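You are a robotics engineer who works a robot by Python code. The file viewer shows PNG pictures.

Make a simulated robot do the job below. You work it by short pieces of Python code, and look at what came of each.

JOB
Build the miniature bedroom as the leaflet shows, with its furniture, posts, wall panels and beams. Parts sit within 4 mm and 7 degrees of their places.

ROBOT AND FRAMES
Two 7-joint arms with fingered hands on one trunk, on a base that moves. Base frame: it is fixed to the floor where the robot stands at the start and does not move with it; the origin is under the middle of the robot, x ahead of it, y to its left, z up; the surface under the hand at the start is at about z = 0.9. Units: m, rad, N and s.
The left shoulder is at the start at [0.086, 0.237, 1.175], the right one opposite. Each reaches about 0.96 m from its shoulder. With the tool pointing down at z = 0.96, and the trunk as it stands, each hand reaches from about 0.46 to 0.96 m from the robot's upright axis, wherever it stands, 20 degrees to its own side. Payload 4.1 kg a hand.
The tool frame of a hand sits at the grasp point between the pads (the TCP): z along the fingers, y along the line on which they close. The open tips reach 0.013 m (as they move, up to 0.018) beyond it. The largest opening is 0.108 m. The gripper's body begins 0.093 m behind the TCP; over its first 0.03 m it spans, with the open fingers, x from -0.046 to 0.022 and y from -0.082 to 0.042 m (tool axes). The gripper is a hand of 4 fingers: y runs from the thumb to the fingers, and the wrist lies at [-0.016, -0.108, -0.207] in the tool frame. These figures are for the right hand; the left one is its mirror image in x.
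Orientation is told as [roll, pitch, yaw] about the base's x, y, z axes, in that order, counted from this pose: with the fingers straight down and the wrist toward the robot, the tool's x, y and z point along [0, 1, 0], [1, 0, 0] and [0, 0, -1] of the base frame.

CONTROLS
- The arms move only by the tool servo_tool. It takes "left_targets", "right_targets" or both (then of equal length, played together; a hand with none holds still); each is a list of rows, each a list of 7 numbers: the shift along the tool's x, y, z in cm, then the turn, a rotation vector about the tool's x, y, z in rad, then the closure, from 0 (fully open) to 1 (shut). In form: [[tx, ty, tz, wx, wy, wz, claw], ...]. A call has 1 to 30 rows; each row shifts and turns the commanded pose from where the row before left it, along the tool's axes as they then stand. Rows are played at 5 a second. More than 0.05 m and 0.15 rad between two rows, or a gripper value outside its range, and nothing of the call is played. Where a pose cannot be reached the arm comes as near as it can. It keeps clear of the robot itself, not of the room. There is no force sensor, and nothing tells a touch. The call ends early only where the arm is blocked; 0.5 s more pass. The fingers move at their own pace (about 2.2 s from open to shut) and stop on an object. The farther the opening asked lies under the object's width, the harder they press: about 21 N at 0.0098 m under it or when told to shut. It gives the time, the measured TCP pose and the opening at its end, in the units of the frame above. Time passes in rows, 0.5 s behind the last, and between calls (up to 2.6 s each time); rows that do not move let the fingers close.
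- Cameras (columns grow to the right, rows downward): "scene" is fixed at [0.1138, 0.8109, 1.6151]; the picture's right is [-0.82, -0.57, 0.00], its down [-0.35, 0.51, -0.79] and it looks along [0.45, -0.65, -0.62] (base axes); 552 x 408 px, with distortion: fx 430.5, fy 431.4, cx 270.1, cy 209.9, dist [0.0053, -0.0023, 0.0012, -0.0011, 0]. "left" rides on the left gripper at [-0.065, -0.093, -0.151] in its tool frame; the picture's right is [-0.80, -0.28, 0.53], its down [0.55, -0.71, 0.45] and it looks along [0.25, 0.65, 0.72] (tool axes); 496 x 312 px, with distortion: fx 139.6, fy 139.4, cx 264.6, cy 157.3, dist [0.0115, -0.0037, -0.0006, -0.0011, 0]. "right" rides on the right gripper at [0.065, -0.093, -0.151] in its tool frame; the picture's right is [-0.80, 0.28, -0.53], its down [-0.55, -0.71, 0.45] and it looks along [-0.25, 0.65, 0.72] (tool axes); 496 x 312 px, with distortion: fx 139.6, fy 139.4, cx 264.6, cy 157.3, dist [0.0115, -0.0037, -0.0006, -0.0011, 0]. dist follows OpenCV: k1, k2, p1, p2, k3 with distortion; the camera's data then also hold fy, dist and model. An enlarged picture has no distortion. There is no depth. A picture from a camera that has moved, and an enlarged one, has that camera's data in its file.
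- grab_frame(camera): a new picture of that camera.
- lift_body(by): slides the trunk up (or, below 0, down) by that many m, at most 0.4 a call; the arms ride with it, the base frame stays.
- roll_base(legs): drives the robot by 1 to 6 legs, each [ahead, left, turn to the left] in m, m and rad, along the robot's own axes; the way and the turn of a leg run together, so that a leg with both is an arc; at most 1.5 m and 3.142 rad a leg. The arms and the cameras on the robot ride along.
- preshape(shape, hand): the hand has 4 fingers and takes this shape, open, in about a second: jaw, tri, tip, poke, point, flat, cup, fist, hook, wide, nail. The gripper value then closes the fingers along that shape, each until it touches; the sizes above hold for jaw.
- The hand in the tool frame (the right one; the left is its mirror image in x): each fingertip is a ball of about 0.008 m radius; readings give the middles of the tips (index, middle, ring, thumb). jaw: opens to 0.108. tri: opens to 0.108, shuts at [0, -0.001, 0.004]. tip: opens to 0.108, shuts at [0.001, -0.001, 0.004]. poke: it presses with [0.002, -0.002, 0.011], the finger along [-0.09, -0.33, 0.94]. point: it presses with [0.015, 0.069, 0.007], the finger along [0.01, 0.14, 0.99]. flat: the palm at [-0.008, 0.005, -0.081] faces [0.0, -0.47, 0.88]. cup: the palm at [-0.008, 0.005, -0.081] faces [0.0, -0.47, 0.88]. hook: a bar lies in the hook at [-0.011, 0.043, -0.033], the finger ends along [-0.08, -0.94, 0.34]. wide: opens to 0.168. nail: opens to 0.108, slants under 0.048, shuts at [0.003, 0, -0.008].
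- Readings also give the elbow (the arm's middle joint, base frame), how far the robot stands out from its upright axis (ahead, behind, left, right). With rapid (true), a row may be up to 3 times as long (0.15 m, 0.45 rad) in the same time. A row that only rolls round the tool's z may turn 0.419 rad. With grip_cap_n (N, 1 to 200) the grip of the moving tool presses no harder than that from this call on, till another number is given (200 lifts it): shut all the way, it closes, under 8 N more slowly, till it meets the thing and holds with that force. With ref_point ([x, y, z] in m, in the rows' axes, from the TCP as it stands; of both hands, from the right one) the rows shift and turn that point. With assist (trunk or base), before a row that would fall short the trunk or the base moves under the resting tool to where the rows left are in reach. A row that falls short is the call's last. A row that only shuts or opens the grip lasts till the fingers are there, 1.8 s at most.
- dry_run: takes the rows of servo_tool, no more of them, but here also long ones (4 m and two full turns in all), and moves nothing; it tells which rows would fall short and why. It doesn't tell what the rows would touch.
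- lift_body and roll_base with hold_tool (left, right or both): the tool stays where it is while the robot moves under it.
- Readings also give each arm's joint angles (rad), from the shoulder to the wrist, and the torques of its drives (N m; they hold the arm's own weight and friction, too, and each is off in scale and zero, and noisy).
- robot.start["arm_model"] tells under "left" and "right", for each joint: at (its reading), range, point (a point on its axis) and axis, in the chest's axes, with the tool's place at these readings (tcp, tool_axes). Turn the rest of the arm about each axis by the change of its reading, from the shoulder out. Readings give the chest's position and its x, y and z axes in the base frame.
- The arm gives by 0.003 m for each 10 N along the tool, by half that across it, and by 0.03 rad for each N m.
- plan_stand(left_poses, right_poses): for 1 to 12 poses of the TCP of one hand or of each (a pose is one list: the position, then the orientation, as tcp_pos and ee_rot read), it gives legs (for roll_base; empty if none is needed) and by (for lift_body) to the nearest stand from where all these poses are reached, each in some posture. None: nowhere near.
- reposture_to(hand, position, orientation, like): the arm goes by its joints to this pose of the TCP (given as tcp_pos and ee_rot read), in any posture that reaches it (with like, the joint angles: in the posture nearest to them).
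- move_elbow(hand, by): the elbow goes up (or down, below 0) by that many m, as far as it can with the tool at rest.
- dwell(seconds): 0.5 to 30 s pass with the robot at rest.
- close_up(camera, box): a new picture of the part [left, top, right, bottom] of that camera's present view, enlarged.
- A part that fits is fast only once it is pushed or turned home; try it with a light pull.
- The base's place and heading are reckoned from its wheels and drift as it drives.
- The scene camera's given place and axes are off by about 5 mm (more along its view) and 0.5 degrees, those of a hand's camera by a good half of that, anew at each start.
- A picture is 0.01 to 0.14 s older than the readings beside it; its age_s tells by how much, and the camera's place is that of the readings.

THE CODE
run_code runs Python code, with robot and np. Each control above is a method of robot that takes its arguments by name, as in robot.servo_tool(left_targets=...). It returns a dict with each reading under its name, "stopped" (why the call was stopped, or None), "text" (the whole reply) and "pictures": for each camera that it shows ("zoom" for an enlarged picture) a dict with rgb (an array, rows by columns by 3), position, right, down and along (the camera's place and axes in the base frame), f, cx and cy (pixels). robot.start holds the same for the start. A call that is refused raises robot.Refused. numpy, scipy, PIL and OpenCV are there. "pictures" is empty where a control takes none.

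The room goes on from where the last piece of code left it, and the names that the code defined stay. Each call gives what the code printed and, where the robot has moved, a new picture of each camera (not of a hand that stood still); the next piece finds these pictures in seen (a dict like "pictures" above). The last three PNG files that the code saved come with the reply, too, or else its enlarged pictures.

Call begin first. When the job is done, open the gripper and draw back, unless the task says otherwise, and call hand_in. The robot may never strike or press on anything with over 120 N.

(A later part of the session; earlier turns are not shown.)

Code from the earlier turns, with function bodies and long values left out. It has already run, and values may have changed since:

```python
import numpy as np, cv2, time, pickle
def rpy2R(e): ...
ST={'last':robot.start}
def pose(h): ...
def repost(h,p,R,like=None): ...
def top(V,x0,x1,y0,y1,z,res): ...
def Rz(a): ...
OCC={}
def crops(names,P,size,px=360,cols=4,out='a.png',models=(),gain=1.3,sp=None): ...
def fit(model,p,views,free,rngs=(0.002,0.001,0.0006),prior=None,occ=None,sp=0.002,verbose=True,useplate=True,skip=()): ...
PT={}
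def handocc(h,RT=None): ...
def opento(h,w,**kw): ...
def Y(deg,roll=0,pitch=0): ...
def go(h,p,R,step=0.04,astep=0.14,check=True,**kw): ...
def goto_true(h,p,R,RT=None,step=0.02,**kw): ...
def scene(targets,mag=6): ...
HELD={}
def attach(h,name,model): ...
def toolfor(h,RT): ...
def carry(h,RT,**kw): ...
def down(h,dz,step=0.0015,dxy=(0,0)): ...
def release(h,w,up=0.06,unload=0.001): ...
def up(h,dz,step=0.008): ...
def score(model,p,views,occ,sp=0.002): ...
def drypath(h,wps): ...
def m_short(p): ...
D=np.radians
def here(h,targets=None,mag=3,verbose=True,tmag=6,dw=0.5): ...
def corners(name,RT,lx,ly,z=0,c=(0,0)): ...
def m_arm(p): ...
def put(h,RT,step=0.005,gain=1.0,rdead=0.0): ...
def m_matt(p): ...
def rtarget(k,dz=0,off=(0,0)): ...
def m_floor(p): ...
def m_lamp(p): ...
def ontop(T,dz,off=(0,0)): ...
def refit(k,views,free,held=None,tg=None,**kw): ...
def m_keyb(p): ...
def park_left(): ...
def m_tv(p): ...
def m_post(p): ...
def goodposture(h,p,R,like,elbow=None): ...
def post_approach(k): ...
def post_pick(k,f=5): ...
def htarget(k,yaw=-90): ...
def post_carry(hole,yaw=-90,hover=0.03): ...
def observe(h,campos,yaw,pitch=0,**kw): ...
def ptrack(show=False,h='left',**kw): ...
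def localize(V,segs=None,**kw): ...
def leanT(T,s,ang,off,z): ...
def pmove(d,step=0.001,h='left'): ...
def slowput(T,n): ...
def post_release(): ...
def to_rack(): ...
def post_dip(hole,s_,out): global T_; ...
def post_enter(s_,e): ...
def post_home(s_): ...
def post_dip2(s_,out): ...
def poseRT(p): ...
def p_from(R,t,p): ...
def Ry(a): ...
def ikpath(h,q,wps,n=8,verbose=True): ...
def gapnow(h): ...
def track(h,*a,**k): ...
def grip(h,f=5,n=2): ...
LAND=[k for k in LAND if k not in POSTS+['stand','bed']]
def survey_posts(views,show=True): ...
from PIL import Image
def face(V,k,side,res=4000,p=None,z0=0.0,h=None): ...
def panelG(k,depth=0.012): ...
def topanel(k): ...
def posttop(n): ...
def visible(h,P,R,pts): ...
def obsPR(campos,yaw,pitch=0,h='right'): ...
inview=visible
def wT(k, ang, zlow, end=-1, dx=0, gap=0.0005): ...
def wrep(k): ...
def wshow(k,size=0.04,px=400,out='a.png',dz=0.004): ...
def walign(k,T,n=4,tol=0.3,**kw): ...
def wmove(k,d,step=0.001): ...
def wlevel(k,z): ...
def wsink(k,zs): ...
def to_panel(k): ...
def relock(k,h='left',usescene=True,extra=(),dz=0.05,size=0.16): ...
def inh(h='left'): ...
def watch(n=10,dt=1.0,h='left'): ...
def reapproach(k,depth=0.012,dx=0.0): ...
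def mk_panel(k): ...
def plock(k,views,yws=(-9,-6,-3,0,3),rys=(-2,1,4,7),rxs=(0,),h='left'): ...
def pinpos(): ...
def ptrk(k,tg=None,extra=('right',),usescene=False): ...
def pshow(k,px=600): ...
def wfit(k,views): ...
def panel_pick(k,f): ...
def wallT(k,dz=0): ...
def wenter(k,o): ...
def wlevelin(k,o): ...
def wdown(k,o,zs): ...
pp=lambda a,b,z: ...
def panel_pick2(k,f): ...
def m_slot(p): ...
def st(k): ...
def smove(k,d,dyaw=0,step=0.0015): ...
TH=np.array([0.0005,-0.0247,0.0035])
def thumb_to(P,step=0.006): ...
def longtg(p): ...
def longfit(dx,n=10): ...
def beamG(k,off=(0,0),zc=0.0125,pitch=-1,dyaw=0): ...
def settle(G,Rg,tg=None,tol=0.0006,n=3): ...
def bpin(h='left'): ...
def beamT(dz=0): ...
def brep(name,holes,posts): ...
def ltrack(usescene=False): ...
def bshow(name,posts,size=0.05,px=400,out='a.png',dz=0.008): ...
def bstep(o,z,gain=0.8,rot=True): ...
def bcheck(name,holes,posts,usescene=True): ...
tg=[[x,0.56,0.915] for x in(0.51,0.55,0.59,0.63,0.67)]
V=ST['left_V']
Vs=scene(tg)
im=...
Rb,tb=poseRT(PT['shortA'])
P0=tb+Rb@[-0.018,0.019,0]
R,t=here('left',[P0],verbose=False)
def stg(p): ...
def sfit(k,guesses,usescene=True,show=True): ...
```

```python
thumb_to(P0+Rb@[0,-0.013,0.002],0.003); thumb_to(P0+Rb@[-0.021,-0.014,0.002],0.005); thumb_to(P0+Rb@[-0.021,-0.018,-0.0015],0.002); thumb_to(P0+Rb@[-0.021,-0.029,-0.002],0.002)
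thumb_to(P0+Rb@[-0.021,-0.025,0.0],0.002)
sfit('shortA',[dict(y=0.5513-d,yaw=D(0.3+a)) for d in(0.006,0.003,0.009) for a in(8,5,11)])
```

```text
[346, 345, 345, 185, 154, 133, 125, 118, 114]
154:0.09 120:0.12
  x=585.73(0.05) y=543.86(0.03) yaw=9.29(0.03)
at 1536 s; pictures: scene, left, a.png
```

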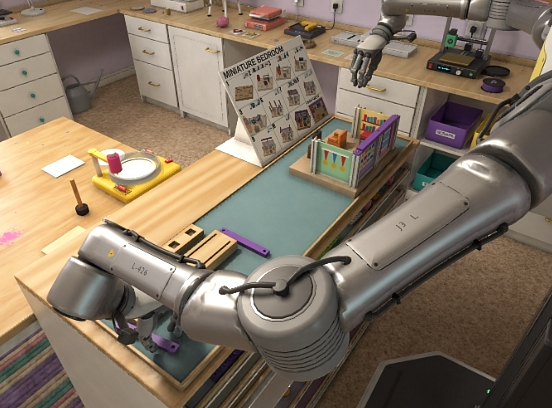

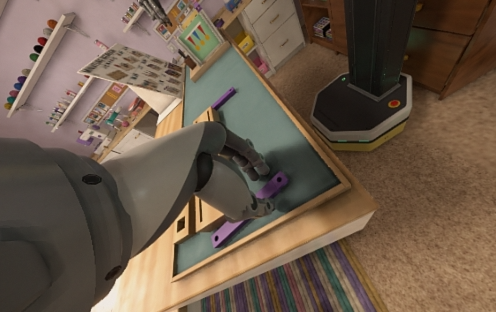

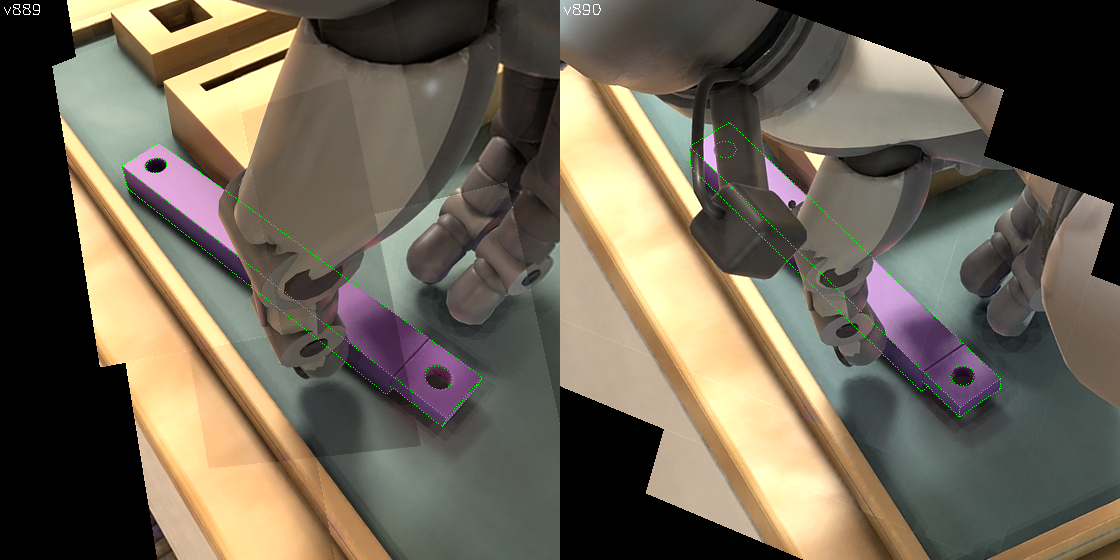

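```python
def sland(k): OCC[k]=m_short(PT[k])[1][0]; (k in LAND) or LAND.append(k)
def sgrip(k,xoff,dyaw=-90,f=8,zc=0.0143,hover=0.006,opening=0.027):
    sland(k); G,Rg=beamG(k,(xoff,0),zc,0,dyaw)
    goto_true('left',G+[0,0,hover],Rg,step=0.004); opento('left',opening); R,t=here('left',verbose=False); print('hov',(t-G)*1000)
    goto_true('left',G+[0,0,0.002],Rg,step=0.003); R,t=here('left',stg(PT[k]),verbose=False); print('err',(t-G)*1000)
    goto_true('left',t+(G-t)*[0.8,0.8,1.0]-[0,0,0.0004],Rg,step=0.002); R,t=here('left',stg(PT[k]),verbose=False); print('err',(t-G)*1000)
    if (t-G)[2]>0.0007: down('left',(t-G)[2]); R,t=here('left',stg(PT[k]),verbose=False); print('err',(t-G)*1000)
    OCC.pop(k); attach('left',k,m_short); HELD['left']['targets']=[[x,0,0.008] for x in(-0.06,0,0.06)]; grip('left',f)
def sinh():
    H=HELD['left']; print('   inhand',(H['t']*1000).round(1)); bpin()
up('left',0.004,0.002)
sgrip('shortA',-0.024,f=6,hover=0.008)
Rb,tb=poseRT(PT['shortA']); R,t=ST['left_RT']; goto_true('left',t+Rb@[-0.008,0.0015,0.001],R,step=0.002); goto_true('left',t+Rb@[-0.039,0.002,0.001],R,step=0.003)
down('left',0.0005); opento('left',0.028); HELD.pop('left'); up('left',0.004,0.002)
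c=tb+Rb@[-0.039,0.002,0]; sfit('shortA',[dict(x=c[0]+a,y=c[1],yaw=PT['shortA']['yaw']+D(b)) for a in(0,0.003) for b in(0,-3,3)])
```

```text
hov [ 0.435  -0.2656  8.3815]
err [-0.0905 -0.2571  1.6125]
err [-0.7285 -0.425  -1.2287]
grip w 0.0118 [[-9.3, 15.2, 3.4], [10.4, 13.7, 4.2], [27.5, -4.6, -71.2], [-0.3, -16.8, 4.1]]
[210, 210, 210, 194, 147, 140]
101:0.12 125:0.16
  x=546.27(0.06) y=540.13(0.08) yaw=10.74(0.09)
at 1554 s; pictures: scene, left, a.png
```

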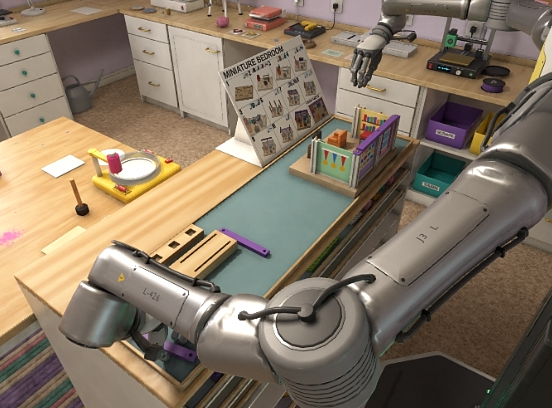

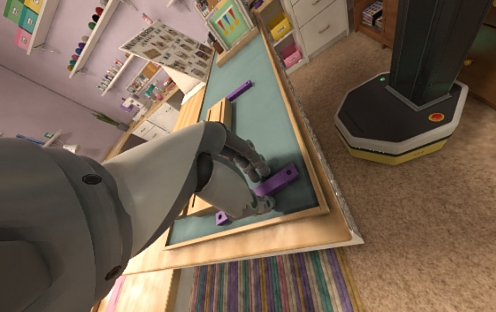

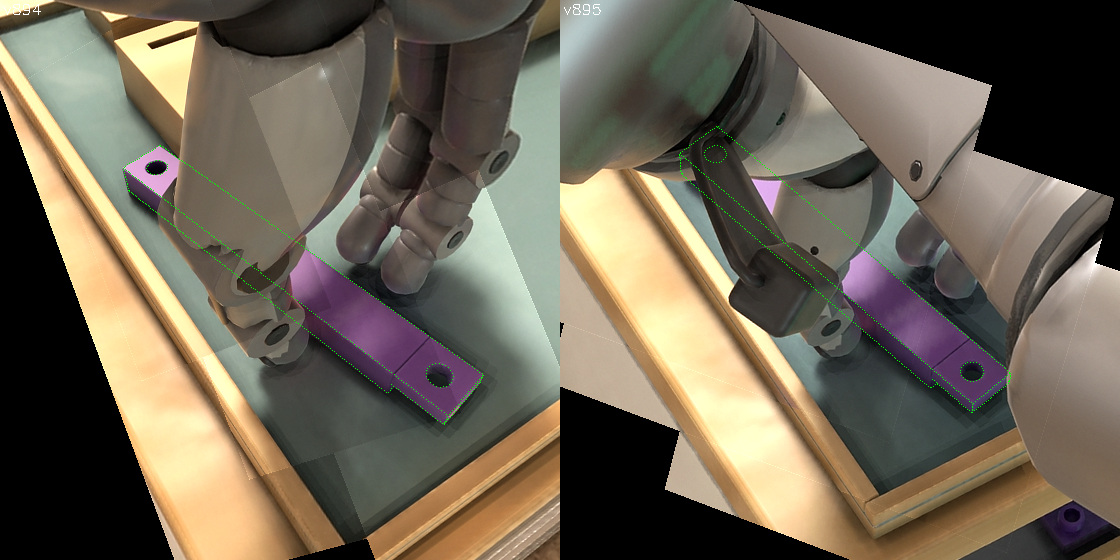

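```python
P,R=obsPR([0.28,-0.44,1.19],5,15); wps=[([0.55,-0.56,1.08],Y(45)),(P,R)]; d=drypath('right',wps); print(P,d)
if d.startswith('every'):
    for w_ in wps: go('right',*w_)
here('left',verbose=False)
sgrip('shortA',0.004,f=8,hover=0.005,zc=0.0138)
up('left',0.009,0.002)
track('left',size=0.19,dz=0.0,usescene=True,n=8,sd=(0.001,0.02),px=560); sinh()
watch(3); track('left',show=False,verbose=False,usescene=True,n=4); sinh()
```

```text
[ 0.4141 -0.4935  1.0682] every row is in reach
right at [ 0.5499 -0.561   1.079 ] err mm [-0.1 -1.  -1. ] rot err [ 0.0035 -0.005  -0.0014] w 0.0255 t 1555.0
   q [0.641, 1.667, -0.876, 1.641, 2.201, -0.815, -0.887]
right at [ 0.4128 -0.49    1.0713] err mm [-1.2873  3.5172  3.0846] rot err [-0.009   0.003   0.0014] w 0.0255 t 1557.6
   q [-0.66, 1.084, 0.325, 2.409, 0.723, -0.759, 0.48]
hov [ 0.5791 -0.2568  5.0679]
err [-0.3116 -0.7869  1.5693]
err [-0.0989 -0.0586 -0.1546]
grip w 0.0141 [[-9.5, 13.9, 5.1], [9.4, 14.4, 3.4], [26.5, -4.5, -71.6], [0.6, -15.8, 2.7]]
  scores [148, 148, 148, 148, 148, 78, 67, 64]
151:0.16 152:0.29
  x=545.49(0.08) y=541.05(0.36) z=919.05(0.62) yaw=12.19(0.29) rx=-1.67(0.51) ry=-0.48(0.52)
  in-hand t [-4.038  -1.4602 11.374 ] change [-0.185  -0.7572 -2.2099]
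   inhand [-4.  -1.5 11.4]
   tips in beam frame [[-5.7, -15.5, 5.7], [13.2, -16.4, 7.3], [4.9, 13.9, 9.2]]
1568.8 [[-9.5, 13.9, 5.1], [9.4, 14.4, 3.4], [0.6, -15.8, 2.7]]
1569.8 [[-9.5, 13.9, 5.1], [9.4, 14.4, 3.4], [0.0, -15.7, 2.3]]
1570.8 [[-9.3, 14.4, 4.6], [9.4, 14.4, 3.4], [0.2, -16.2, 3.2]]
end 1570.8
   inhand [-4.1 -2.  10.5]
   tips in beam frame [[-5.4, -16.6, 5.2], [13.3, -16.9, 6.3], [4.5, 13.8, 8.0]]
at 1571 s; pictures: scene, right, left, a.png
```

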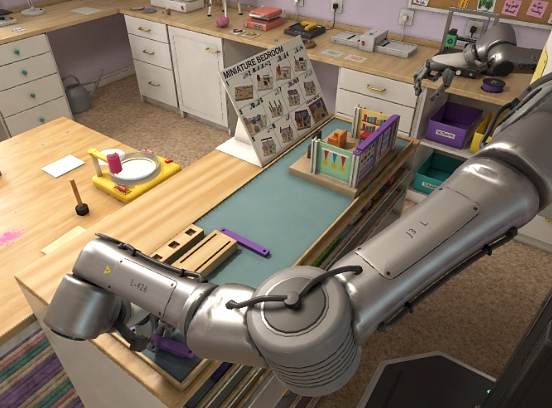

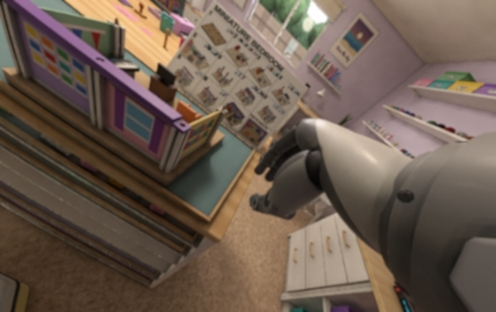

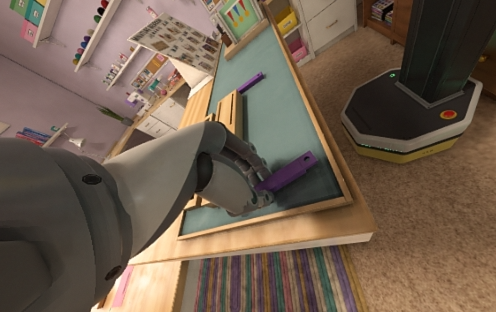

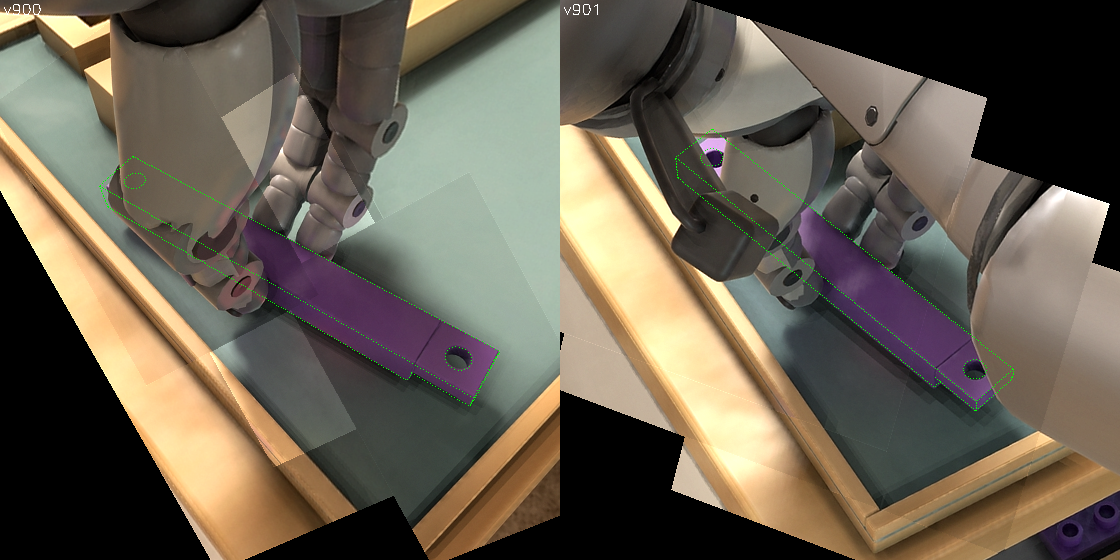

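```python
print(ST['last']['right_elbow'])
def shortT(pa,pb,dz=0,off=(0,0)):
    a,b=posttop(pa),posttop(pb); x=b-a; x[2]=0; x/=np.linalg.norm(x); R=np.array([x,np.cross([0,0,1.],x),[0,0,1.]]).T
    return R,(a+b)/2+R@[off[0],off[1],dz]
SH_=[[-0.0625,0,0],[0.0625,0,0]]; SPR=['post1','post2']; SPL=['post3','post4']
p,Rs_=toolfor('left',shortT(*SPR,0.04)); print(p)
up('left',0.035,0.006)
print(drypath('left',[([0.55,0.42,1.0],Rs_),([0.56,0.12,1.06],Rs_),([0.54,0.0,p[2]],Rs_),(p,Rs_),(p-[0,0,0.041],Rs_)]))
go('left',[0.55,0.42,1.0],Rs_,step=0.018); go('left',[0.56,0.12,1.05],Rs_,step=0.02); ST['left_RT']=(Rs_,np.array([0.56,0.12,1.05]))
track('left',size=0.19,dz=0.0,usescene=True,n=10,sd=(0.0015,0.02),px=560); sinh()
```

```text
[-0.0819, -0.5717, 1.222]
[ 0.5166 -0.3576  1.0867]
every row is in reach
left at [0.5523 0.4179 1.0016] err mm [ 2.3 -2.1  1.6] rot err [0.0001 0.003  0.0025] w 0.0121 t 1574.9
   q [0.613, 1.257, -0.677, 1.651, 1.929, -1.306, -1.269]
left at [0.557  0.1204 1.0511] err mm [-3.   0.4  1.1] rot err [-0.004   0.0003 -0.0066] w 0.0137 t 1578.6
   q [0.895, 0.906, -0.88, 1.997, 1.571, -1.196, -0.515]
loc v904 inl 728 / 1867 med 0.281 dv [-0.3638  0.5323  0.3529  3.5138  1.2637 -2.3106]
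  scores [323, 322, 321, 321, 315, 270, 267, 255, 163, 151]
161:0.08 190:0.18
  x=552.27(0.06) y=121.50(0.11) z=1037.30(0.14) yaw=-2.32(0.14) rx=3.08(0.30) ry=0.43(0.17)
  in-hand t [-4.0485  0.5037 14.86  ] change [0.0294 2.528  4.3212]
   inhand [-4.   0.5 14.9]
   tips in beam frame [[-4.7, -15.2, 10.8], [13.2, -14.0, 11.7], [4.1, 16.6, 12.1]]
at 1579 s; pictures: scene, left, a.png
```

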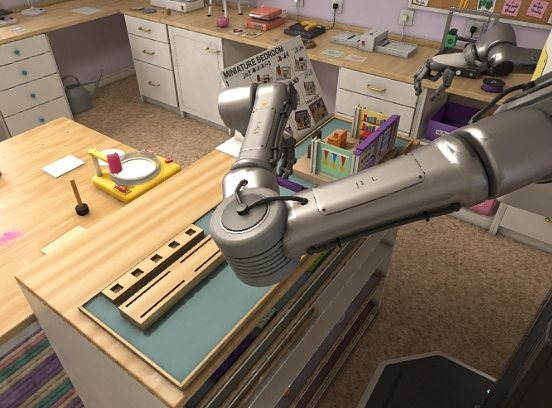

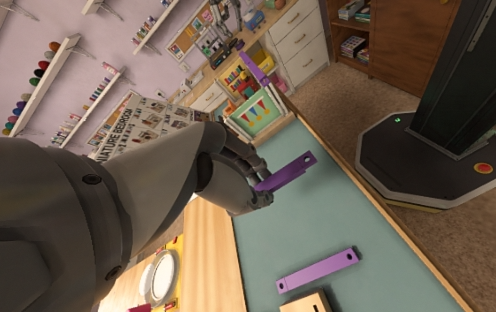

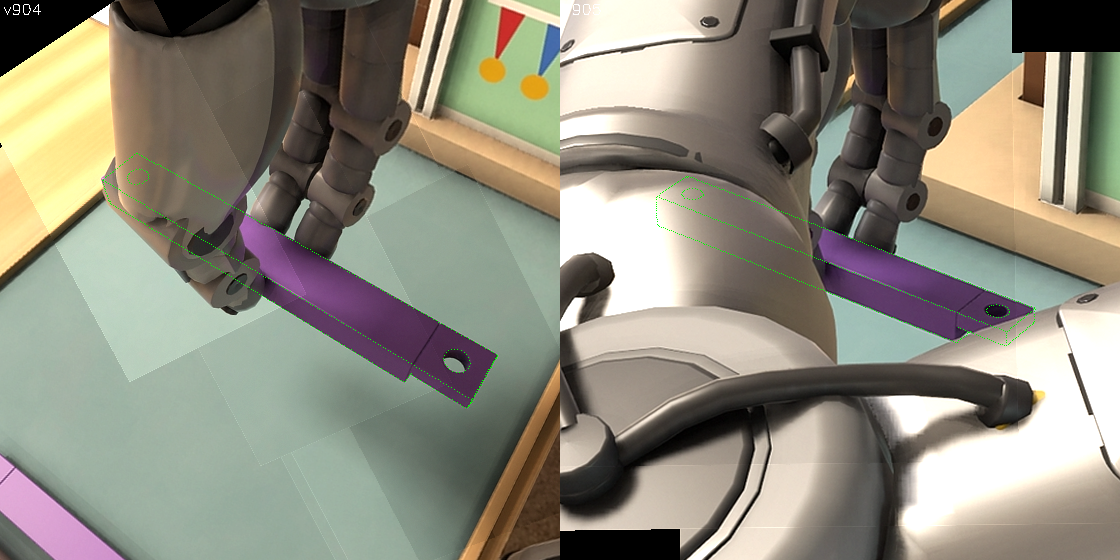

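```python
T=shortT(*SPR,0.04); p,Rs_=toolfor('left',T)
go('left',[0.54,0.0,p[2]],Rs_,step=0.018); carry('left',T,step=0.02)
def strack(posts,usescene=False):
    name=HELD['left']['name']
    track('left',show=False,verbose=False,usescene=usescene,extra=('right',),n=6,sd=(0.0012,0.015),targets=[[x,0,0.0] for x in(-0.0625,0,0.0625)]); return brep(name,SH_,posts)
o=strack(SPR); put('left',shortT(*SPR,0.017,(0.0004,-0.0003)),step=0.004); o=strack(SPR); bpin(); bshow('shortA',SPR,px=520,dz=0.012,size=0.06)
```

```text
left at [ 0.5428 -0.0004  1.0906] err mm [ 2.8    -0.4    -0.5922] rot err [ 0.0041 -0.0033  0.0067] w 0.0128 t 1582.0
   q [1.005, 0.707, -0.925, 2.032, 1.433, -1.187, -0.248]
left at [ 0.5131 -0.3522  1.0927] err mm [-3.452   2.2808  1.5078] rot err [-0.001  -0.0041 -0.0023] w 0.014 t 1586.2
   q [1.415, -0.061, -1.183, 1.302, 1.316, -0.993, -0.054]
holes [[-4.5, 2.5, 41.7], [-4.3, 3.4, 42.6]] roll 1.6 inhand [-3.6 -0.7 13.4]
holes [[-0.0, 1.6, 19.0], [0.1, 0.2, 15.1]] roll 0.4 inhand [-4.  -1.1 13.1]
   tips in beam frame [[-5.9, -15.1, 10.6], [13.8, -15.5, 10.4], [3.7, 15.3, 10.0]]
at 1590 s; pictures: scene, left, a.png
```

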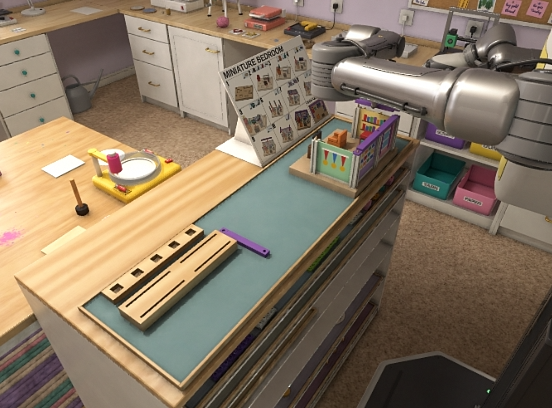

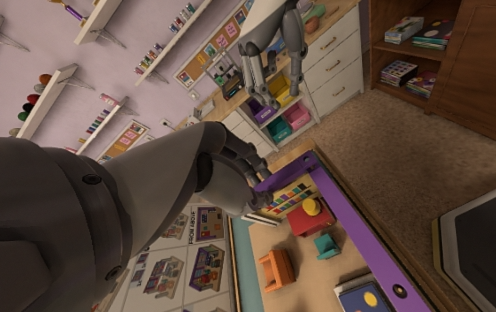

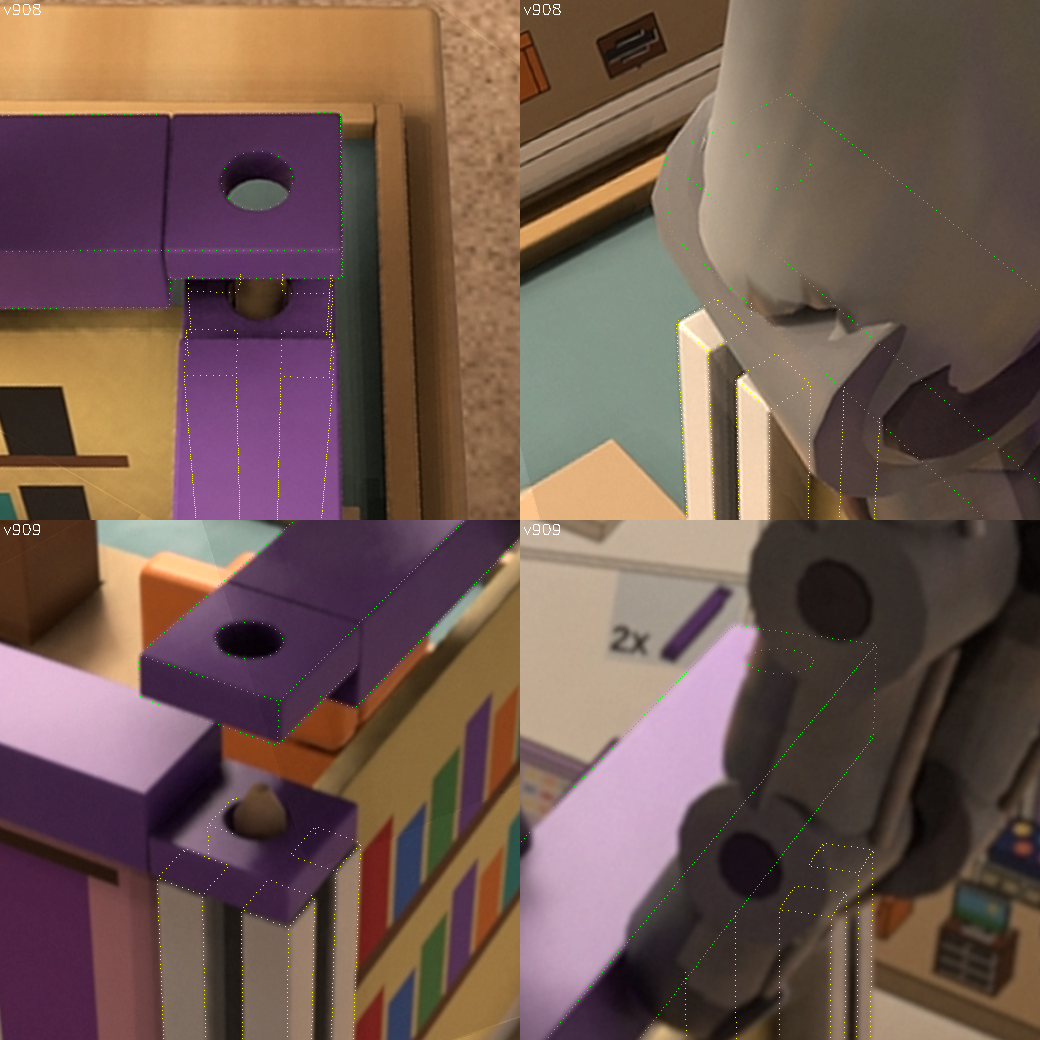

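```python
OFF=np.array([0.4,-0.4,0])
o=strack(SPR,True)
bstep(o-OFF,13.5); o=strack(SPR,True)
if np.abs(o[:,:2]).max()<2.0: bstep(o-OFF,8.0); o=strack(SPR,True)
bshow('shortA',SPR,px=400,dz=0.012,size=0.06)
```

```text
holes [[-0.1, 2.3, 18.4], [-0.0, -1.0, 15.5]] roll -1.7 inhand [-4.  -0.8 13.2]
holes [[1.1, 0.0, 13.7], [1.3, -1.8, 13.1]] roll -2.5 inhand [-4.2 -0.5 13.2]
holes [[-0.1, -0.1, 8.6], [0.0, -0.8, 7.8]] roll -2.8 inhand [-4.2 -0.4 13.3]
at 1594 s; pictures: scene, left, a.png
```

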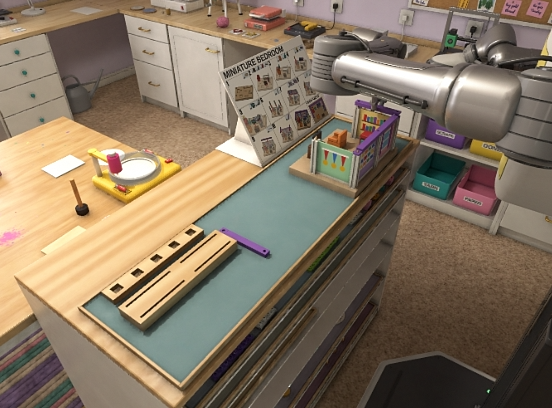

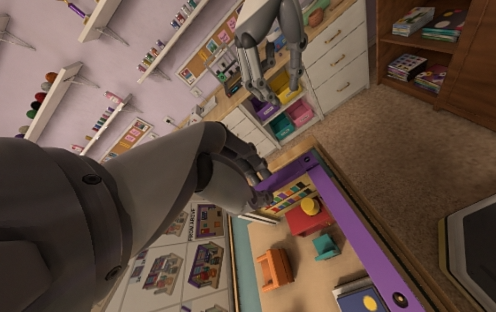

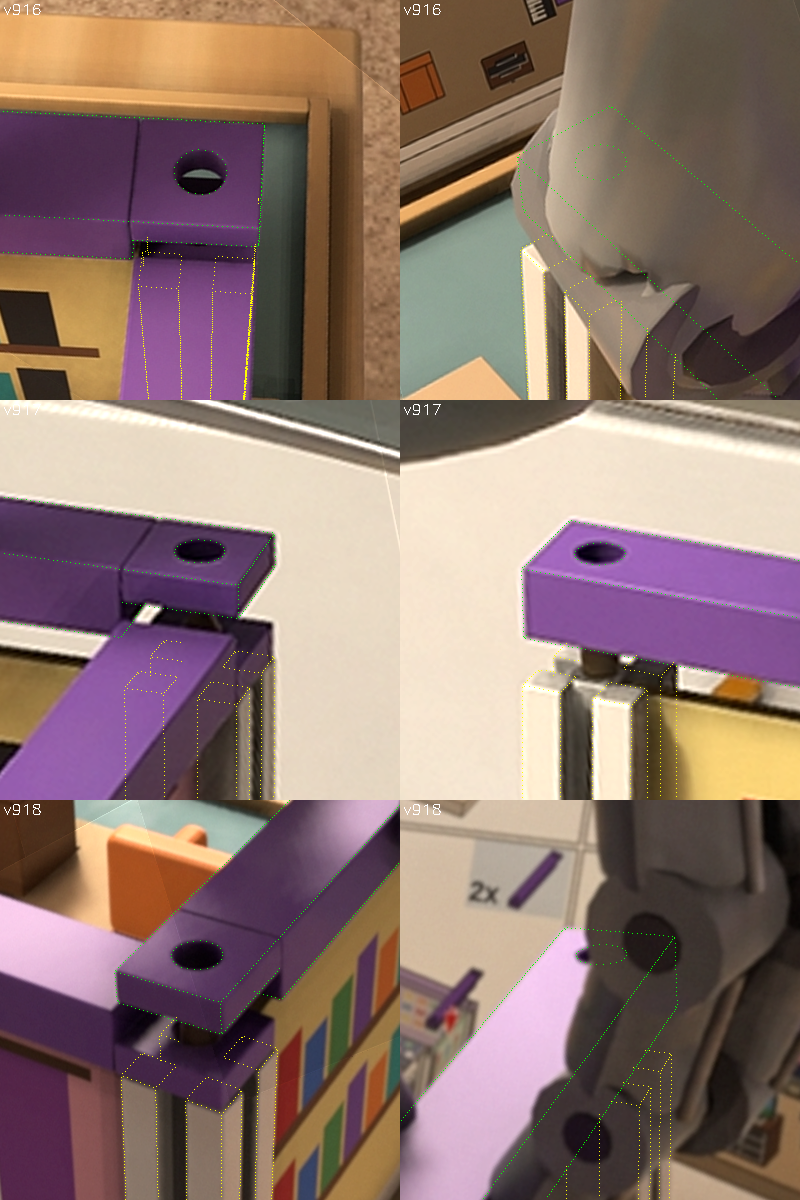

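```python
put('left',shortT(*SPR,0.004,(0.0004,-0.0004)),step=0.0012,rdead=D(0.4)); o=strack(SPR,True)
if np.abs(o[:,:2]).max()<1.6 and o[:,2].max()<5.8:
    bstep(o-OFF*0.5,-0.3,gain=0.6); o=strack(SPR,True)
bshow('shortA',SPR,px=400,dz=0.008,size=0.06)
```

```text
holes [[0.6, -0.1, 3.5], [0.7, 0.1, 3.6]] roll -0.1 inhand [-4.1 -0.4 13.3]
loc v924 inl 649 / 1400 med 0.212 dv [-0.8196  1.5453  0.8162 -5.081   0.1013 -1.5392]
holes [[0.5, -0.8, -0.2], [0.6, -0.5, 0.3]] roll -0.7 inhand [-3.9 -0.7 12.1]
at 1597 s; pictures: scene, left, a.png
```

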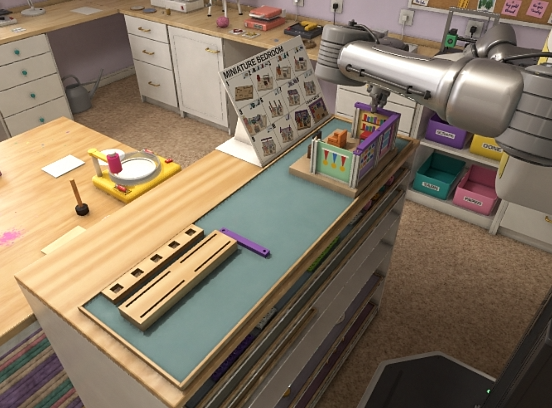

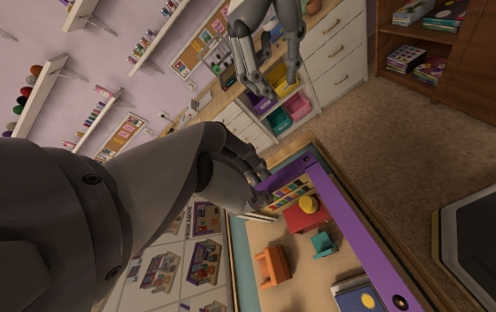

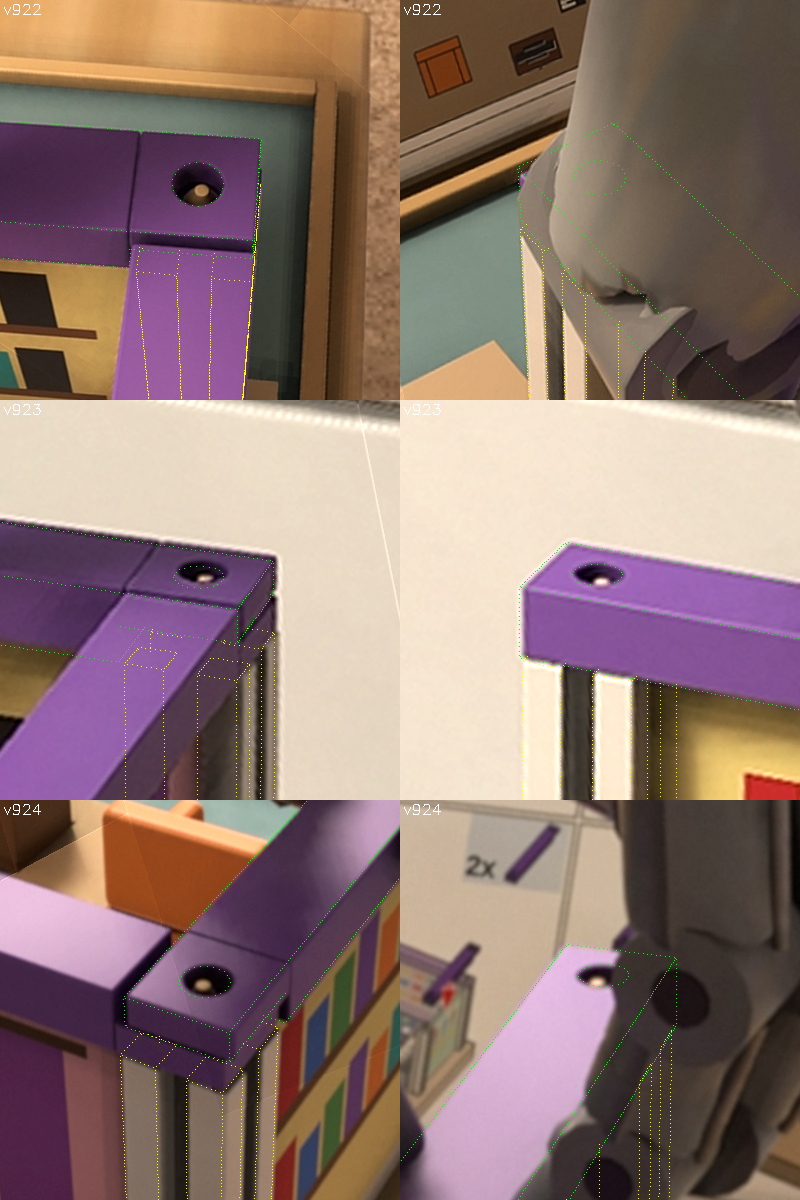

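```python
release('left',0.030,up=0.05,unload=0.0005)
bcheck('shortA',SH_,SPR); 
if 'shortA' not in LAND: LAND.append('shortA')
p,R=pose('left'); go('left',[p[0],p[1],1.115],R,verbose=False); go('left',[0.55,0.02,1.11],Y(-92),verbose=False); go('left',[0.57,0.225,0.99],Y(-92))
sfit('shortB',[{}],show=False)
```

```text
holes [[0.6, -0.7, 0.1], [0.7, -0.6, 0.1]] roll -0.8 inhand 
   q [1.677, -0.003, -1.442, 1.295, 1.59, -0.75, 0.026]
   q [1.459, 0.908, -1.449, 2.032, 1.737, -0.738, -0.29]
left at [0.5701 0.2297 0.9914] err mm [0.1 4.7 1.4] rot err [0.0052 0.0058 0.0047] w 0.0302 t 1607.8
   q [1.122, 1.157, -1.386, 1.84, 1.972, -0.803, -0.963]
loc v928 inl 577 / 1184 med 0.209 dv [ 1.0741  2.8879  1.4216  0.6037 -1.5196 -2.0756]
[318]
145:0.08 73:0.12
  x=588.80(0.07) y=226.68(0.05) yaw=178.11(0.07)
at 1608 s; pictures: scene, left, a.png
```

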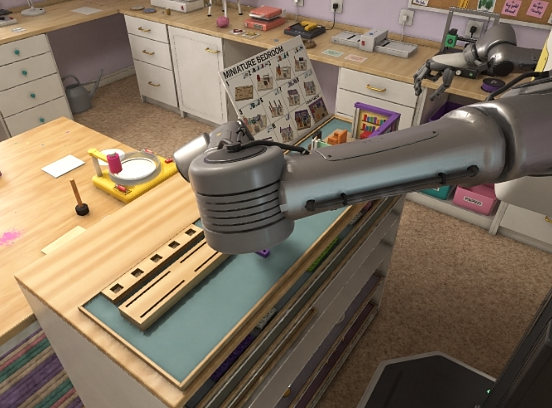

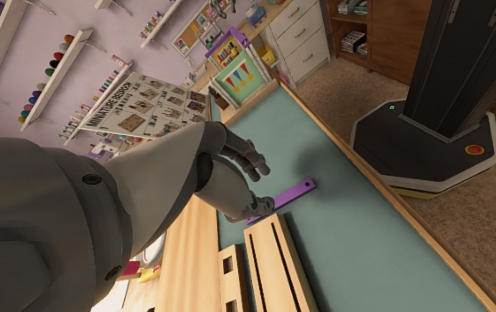

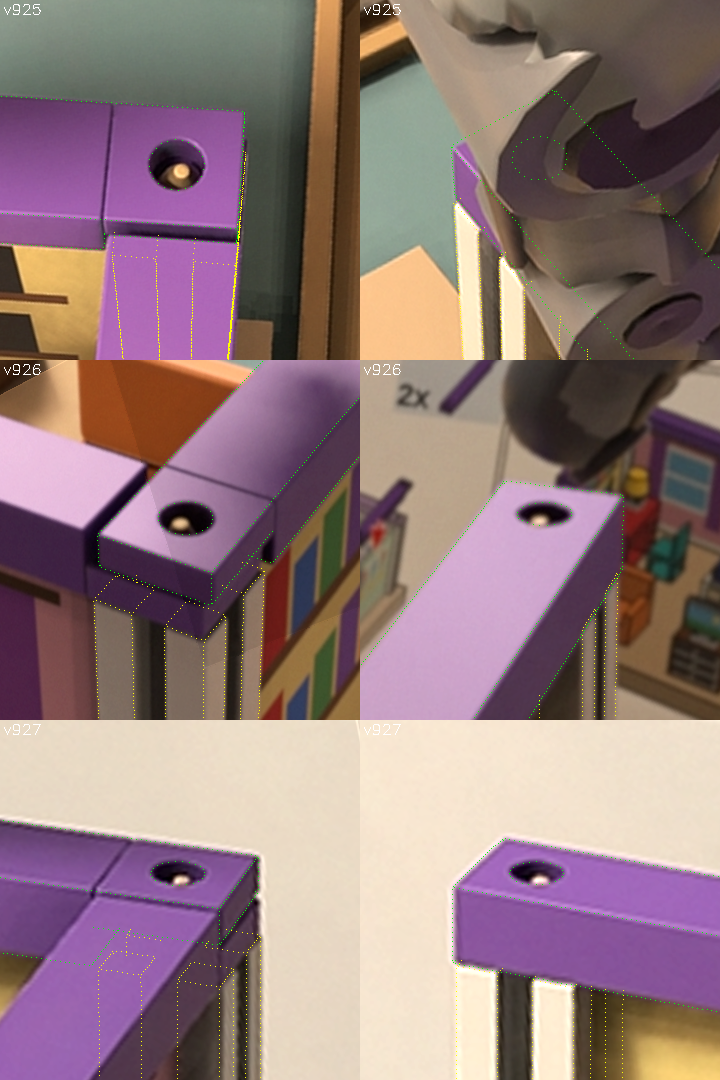

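```python
G,Rg=beamG('shortB',(0.022,0),0.0140,0,90)
C=np.array([0.565,0.075,G[2]+0.008]); print(drypath('left',[(G,Rg),(C+[0,0.04,0],Rg),(C,Rz(D(-60))@Rg)]))
goto_true('left',G+[0,0,0.03],Rg,step=0.015); opento('left',0.027); here('left',verbose=False)
sgrip('shortB',0.022,dyaw=90,f=7,hover=0.012,zc=0.0138)
R,t=ST['left_RT']; goto_true('left',t+[0,-0.003,0.008],R,step=0.002)
track('left',size=0.19,dz=0.0,usescene=False,n=8,sd=(0.001,0.02),px=560); sinh()
```

```text
every row is in reach
loc v930 inl 523 / 1090 med 0.217 dv [ 0.5377  1.9814 -0.2713  1.1551  0.1371 -2.138 ]
loc v931 inl 510 / 1073 med 0.220 dv [-0.3122  0.2563 -1.4617 -0.287  -1.9207 -3.1705]
hov [-1.0096  0.5721 11.4996]
loc v932 inl 497 / 1067 med 0.236 dv [-0.5155  0.9891  0.5144  1.6471 -0.3948 -2.1452]
err [ 1.3987 -0.0255  1.73  ]
loc v933 inl 478 / 1048 med 0.253 dv [ 0.1254  0.6344 -0.2249  1.8112 -2.2746 -1.7883]
err [ 0.1121  0.4079 -0.4529]
grip w 0.013 [[-9.4, 12.9, 3.6], [8.5, 13.1, 5.2], [27.6, -3.9, -70.9], [0.6, -17.5, 3.3]]
loc v934 inl 420 / 990 med 0.265 dv [-0.656   1.1749 -0.6114  1.0074  0.6155 -2.2844]
  scores [140, 140, 140, 140, 140, 140, 125, 110]
126:0.03
  x=587.97(0.10) y=226.05(0.43) z=915.77(0.70) yaw=179.19(0.29) rx=0.53(0.42) ry=0.44(0.43)
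  in-hand t [21.6113 -2.9239 12.0468] change [-0.3224 -2.5094 -1.169 ]
   inhand [21.6 -2.9 12. ]
   tips in beam frame [[31.4, 15.1, 8.6], [13.5, 15.6, 7.1], [20.8, -15.1, 8.4]]
at 1620 s; pictures: scene, left, a.png
```

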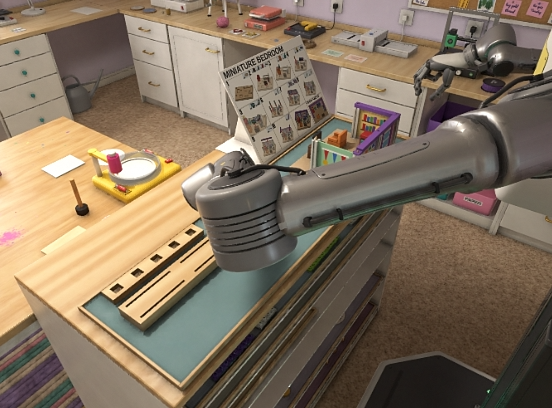

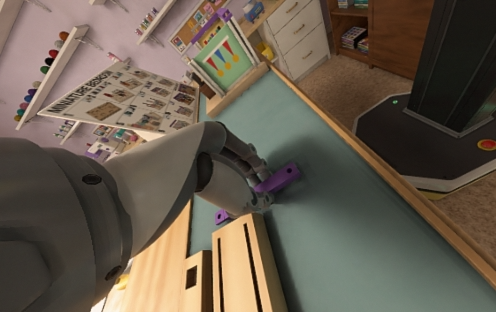

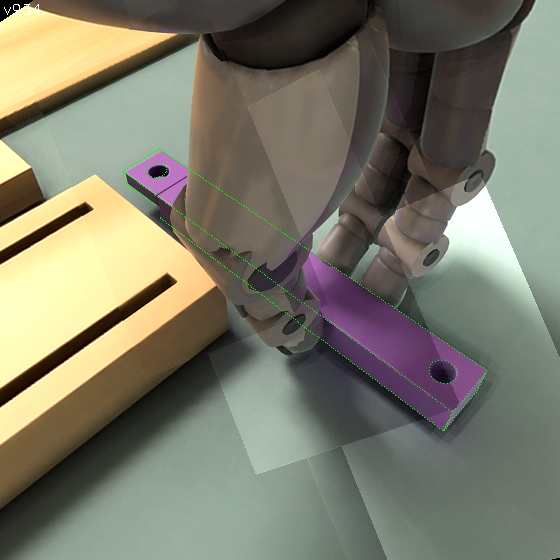

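```python
R,t=ST['left_RT']; z=t[2]+0.004
goto_true('left',[0.562,0.15,z],R,step=0.012); R2=Rz(D(-60))@R; goto_true('left',[0.56,0.125,z],R2,step=0.012)
track('left',show=False,verbose=False,usescene=False,n=4); sinh(); R,t=ST['left_RT']; print(t,G[2])
down('left',t[2]-G[2]+0.0008,0.002); R,t=here('left',verbose=False); print((t[2]-G[2])*1000)
if t[2]-G[2]>0.0004: down('left',t[2]-G[2]+0.0003)
R,t=ST['left_RT']; H=HELD.pop('left'); Rp,tp=R@H['R'],t+R@H['t']
opento('left',0.029); up('left',0.03,0.006)
PT['shortB'].update(z=0.9075,rx=0.,ry=0.); yw=np.arctan2(Rp[1,0],Rp[0,0])
sfit('shortB',[dict(x=tp[0]+a,y=tp[1]+b,yaw=yw) for a,b in((0,0),(0.002,0.001),(-0.002,-0.001))])
```

```text
loc v935 inl 229 / 472 med 0.205 dv [ 1.1095  1.2579 -0.266   1.7306 -0.35   -3.3009]
   inhand [21.9 -3.3 12. ]
   tips in beam frame [[31.7, 14.8, 9.5], [12.2, 15.5, 8.1], [20.8, -15.2, 8.2]]
[0.5612 0.1246 0.9332] 0.9215
loc v936 inl 220 / 543 med 0.257 dv [ 0.0978 -0.2725 -0.3781 -0.003  -0.325  -3.9275]
-1.1169456648478793
[236, 235, 91]
84:0.21 248:0.24
  x=571.22(0.06) y=104.61(0.09) yaw=120.95(0.04)
at 1631 s; pictures: scene, left, a.png
```

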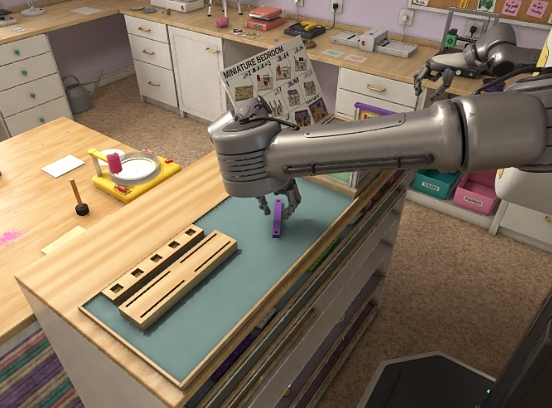

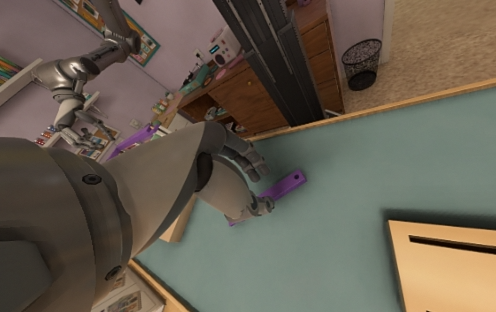

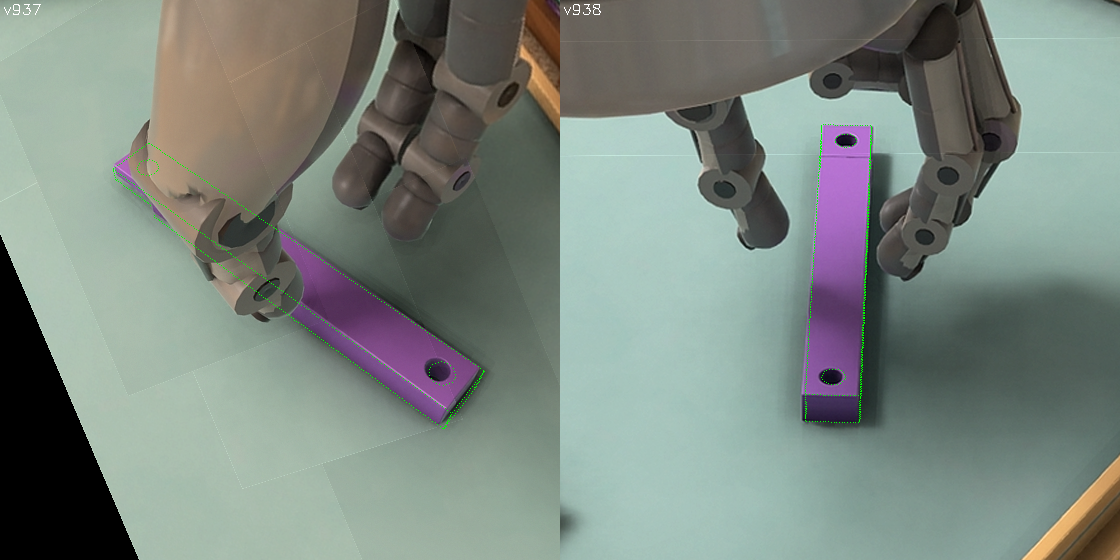

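```python
pts=[posttop('post3')+[0,0,0.01],posttop('post4')+[0,0,0.01],posttop('post3')+[0,0,0.05],posttop('post4')+[0,0,0.05]]
for cp,yw,pt in [([0.27,-0.25,1.23],10,8),([0.28,-0.32,1.23],20,10),([0.29,-0.40,1.23],32,12),([0.30,-0.44,1.23],38,14)]:
    P,R=obsPR(cp,yw,pt); p0,R0_=pose('right'); wps=[([p0[0],p0[1],1.11],R0_),(P,R)]; d=drypath('right',wps); print(P.round(3),yw,pt,inview('right',P,R,pts),d[:90])
    if d.startswith('every'):
        for w_ in wps: go('right',*w_)
        break
sland('shortB'); G,Rg=beamG('shortB',(0.004,0),0.0138,0,-90)
print(drypath('left',[(G+[0,0,0.07],Y(-60)),(G+[0,0,0.06],Rg),(G,Rg)]))
go('left',G+[0,0,0.07],Y(-60)); go('left',G+[0,0,0.05],Rg); here('left',verbose=False); sfit('shortB',[{}])
```

```text
[ 0.393 -0.294  1.093] 10 8 (array([ 0.27, -0.25,  1.23]), [98.0, 76.0, 78.0, 74.0]) right hand would fall short: row 25, 26, 28, 29, 30 (row 25: joint 1, 4 at its end (1 is a
[ 0.413 -0.341  1.097] 20 10 (array([ 0.28, -0.32,  1.23]), [87.0, 78.0, 68.0, 74.0]) every row is in reach
right at [ 0.4151 -0.4906  1.109 ] err mm [ 1.7  0.4 -1. ] rot err [ 0.    -0.    -0.002] w 0.0255 t 1631.9
   q [-0.698, 1.138, 0.429, 2.447, 0.805, -0.787, 0.511]
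right at [ 0.4099 -0.3404  1.0975] err mm [-3.0346  0.3873  0.0567] rot err [-0.0015 -0.0074 -0.0018] w 0.0255 t 1633.9
   q [-0.846, 1.817, 0.119, 2.522, -0.019, -0.492, 1.517]
every row is in reach
left at [0.5693 0.11   0.9913] err mm [-0.46    1.5972 -0.    ] rot err [-0.0032  0.0016  0.0032] w 0.0295 t 1636.7
   q [1.061, 1.019, -1.454, 2.077, 0.929, -0.654, 0.445]
left at [0.5713 0.1084 0.9709] err mm [ 1.54   -0.0028 -0.4   ] rot err [ 0.0034 -0.0038 -0.0062] w 0.0295 t 1639.8
   q [0.771, 0.571, -1.19, 2.03, 0.298, -1.904, 1.874]
[370]
160:0.06 171:0.25
  x=571.36(0.05) y=104.72(0.06) yaw=120.67(0.06)
at 1641 s; pictures: scene, right, left, a.png
```

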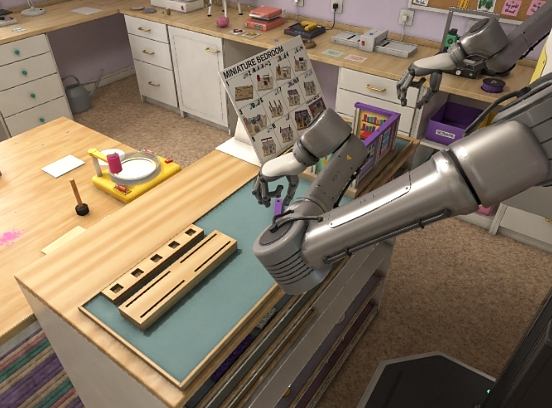

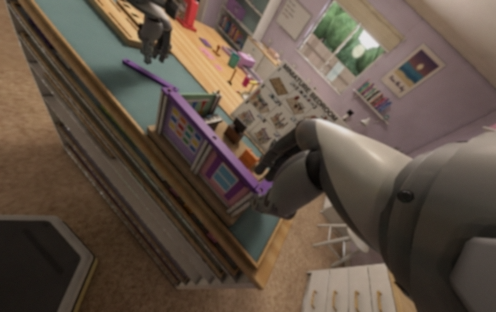

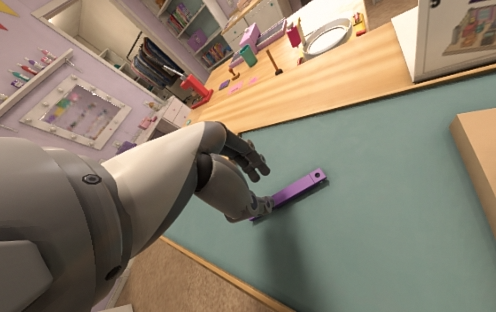

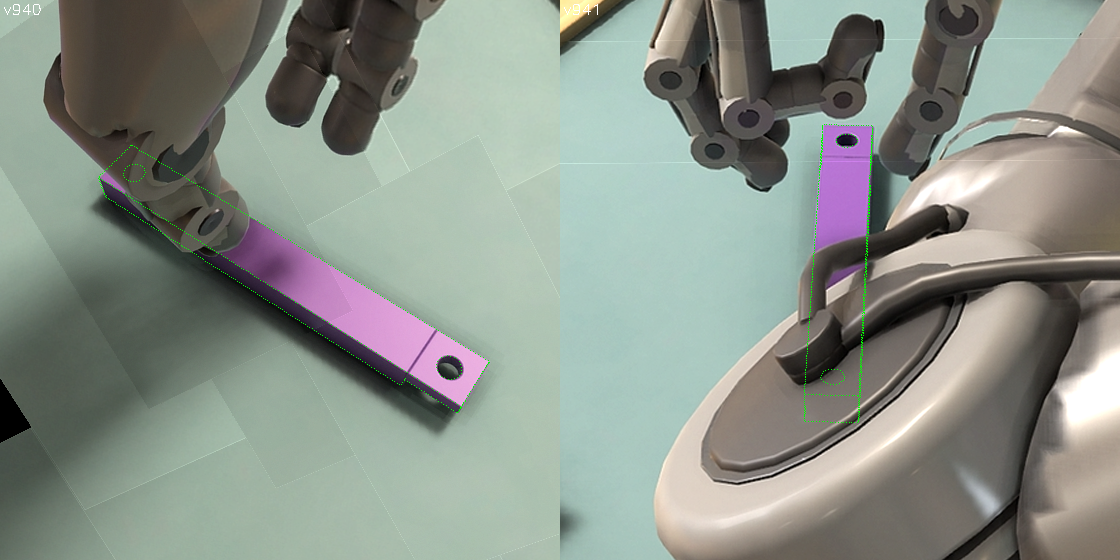

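```python
sgrip('shortB',0.004,dyaw=-90,f=8,hover=0.012,zc=0.0136)
up('left',0.010,0.002); track('left',show=False,verbose=False,usescene=False,n=6,sd=(0.0005,0.02),prior={'z':(0.9075+0.0095,0.0006)}); sinh()
T=shortT(*SPL,0.04); p,Rs_=toolfor('left',T); R,t=ST['left_RT']; print(p)
print(drypath('left',[([0.57,0.11,0.96],Y(-30)),([0.56,0.10,1.0],Rs_),([0.54,0.03,p[2]],Rs_),(p,Rs_),(p-[0,0,0.041],Rs_)]))
up('left',0.015,0.005); go('left',[0.57,0.11,0.96],Y(-30),step=0.015,astep=0.09); go('left',[0.56,0.10,1.0],Rs_,step=0.015,astep=0.09); ST['left_RT']=(Rs_,np.array([0.56,0.10,1.0]))
track('left',size=0.19,dz=0.0,usescene=False,extra=('right',),n=8,sd=(0.001,0.02),px=520); sinh()
```

```text
hov [-1.4501  1.0499 12.1155]
err [ 1.1145 -0.4607  2.3068]
err [ 0.3978 -0.3345 -0.1975]
grip w 0.0125 [[-10.8, 12.8, 5.1], [9.3, 13.3, 4.1], [27.2, -4.8, -71.7], [-0.3, -17.1, 2.6]]
   inhand [-3.4 -2.  13.5]
   tips in beam frame [[-7.2, -14.6, 8.9], [12.9, -15.0, 9.8], [3.2, 15.4, 10.4]]
[ 0.5248 -0.1072  1.09  ]
every row is in reach
left at [0.5691 0.11   0.9618] err mm [-0.9  0.   1.8] rot err [ 0.0035 -0.002  -0.0014] w 0.013 t 1656.8
   q [0.869, 0.922, -1.367, 2.101, 0.442, -0.99, 1.101]
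left at [0.5597 0.1028 0.9979] err mm [-0.3  2.8 -2.1] rot err [-0.0014  0.0059  0.0037] w 0.0128 t 1659.9
   q [1.339, 0.981, -1.618, 1.93, 1.866, -0.569, -0.656]
loc v946 inl 520 / 1412 med 0.288 dv [ 0.2259  0.6365 -0.8329  1.5622 -0.6789 -2.5516]
loc v947 inl 705 / 1470 med 0.210 dv [-0.0302  0.4015 -0.8155  0.9516 -0.003  -0.1093]
  scores [365, 365, 365, 365, 365, 365, 364, 364]
159:0.06 225:0.13
  x=555.85(0.06) y=103.07(0.08) z=983.71(0.05) yaw=-2.64(0.08) rx=-0.77(0.32) ry=-0.33(0.06)
  in-hand t [-3.6955 -1.4891 14.2697] change [-0.2529  0.5316  0.7556]
   inhand [-3.7 -1.5 14.3]
   tips in beam frame [[-6.7, -14.2, 9.5], [13.4, -14.3, 10.0], [3.4, 15.8, 11.3]]
at 1660 s; pictures: scene, left, a.png
```

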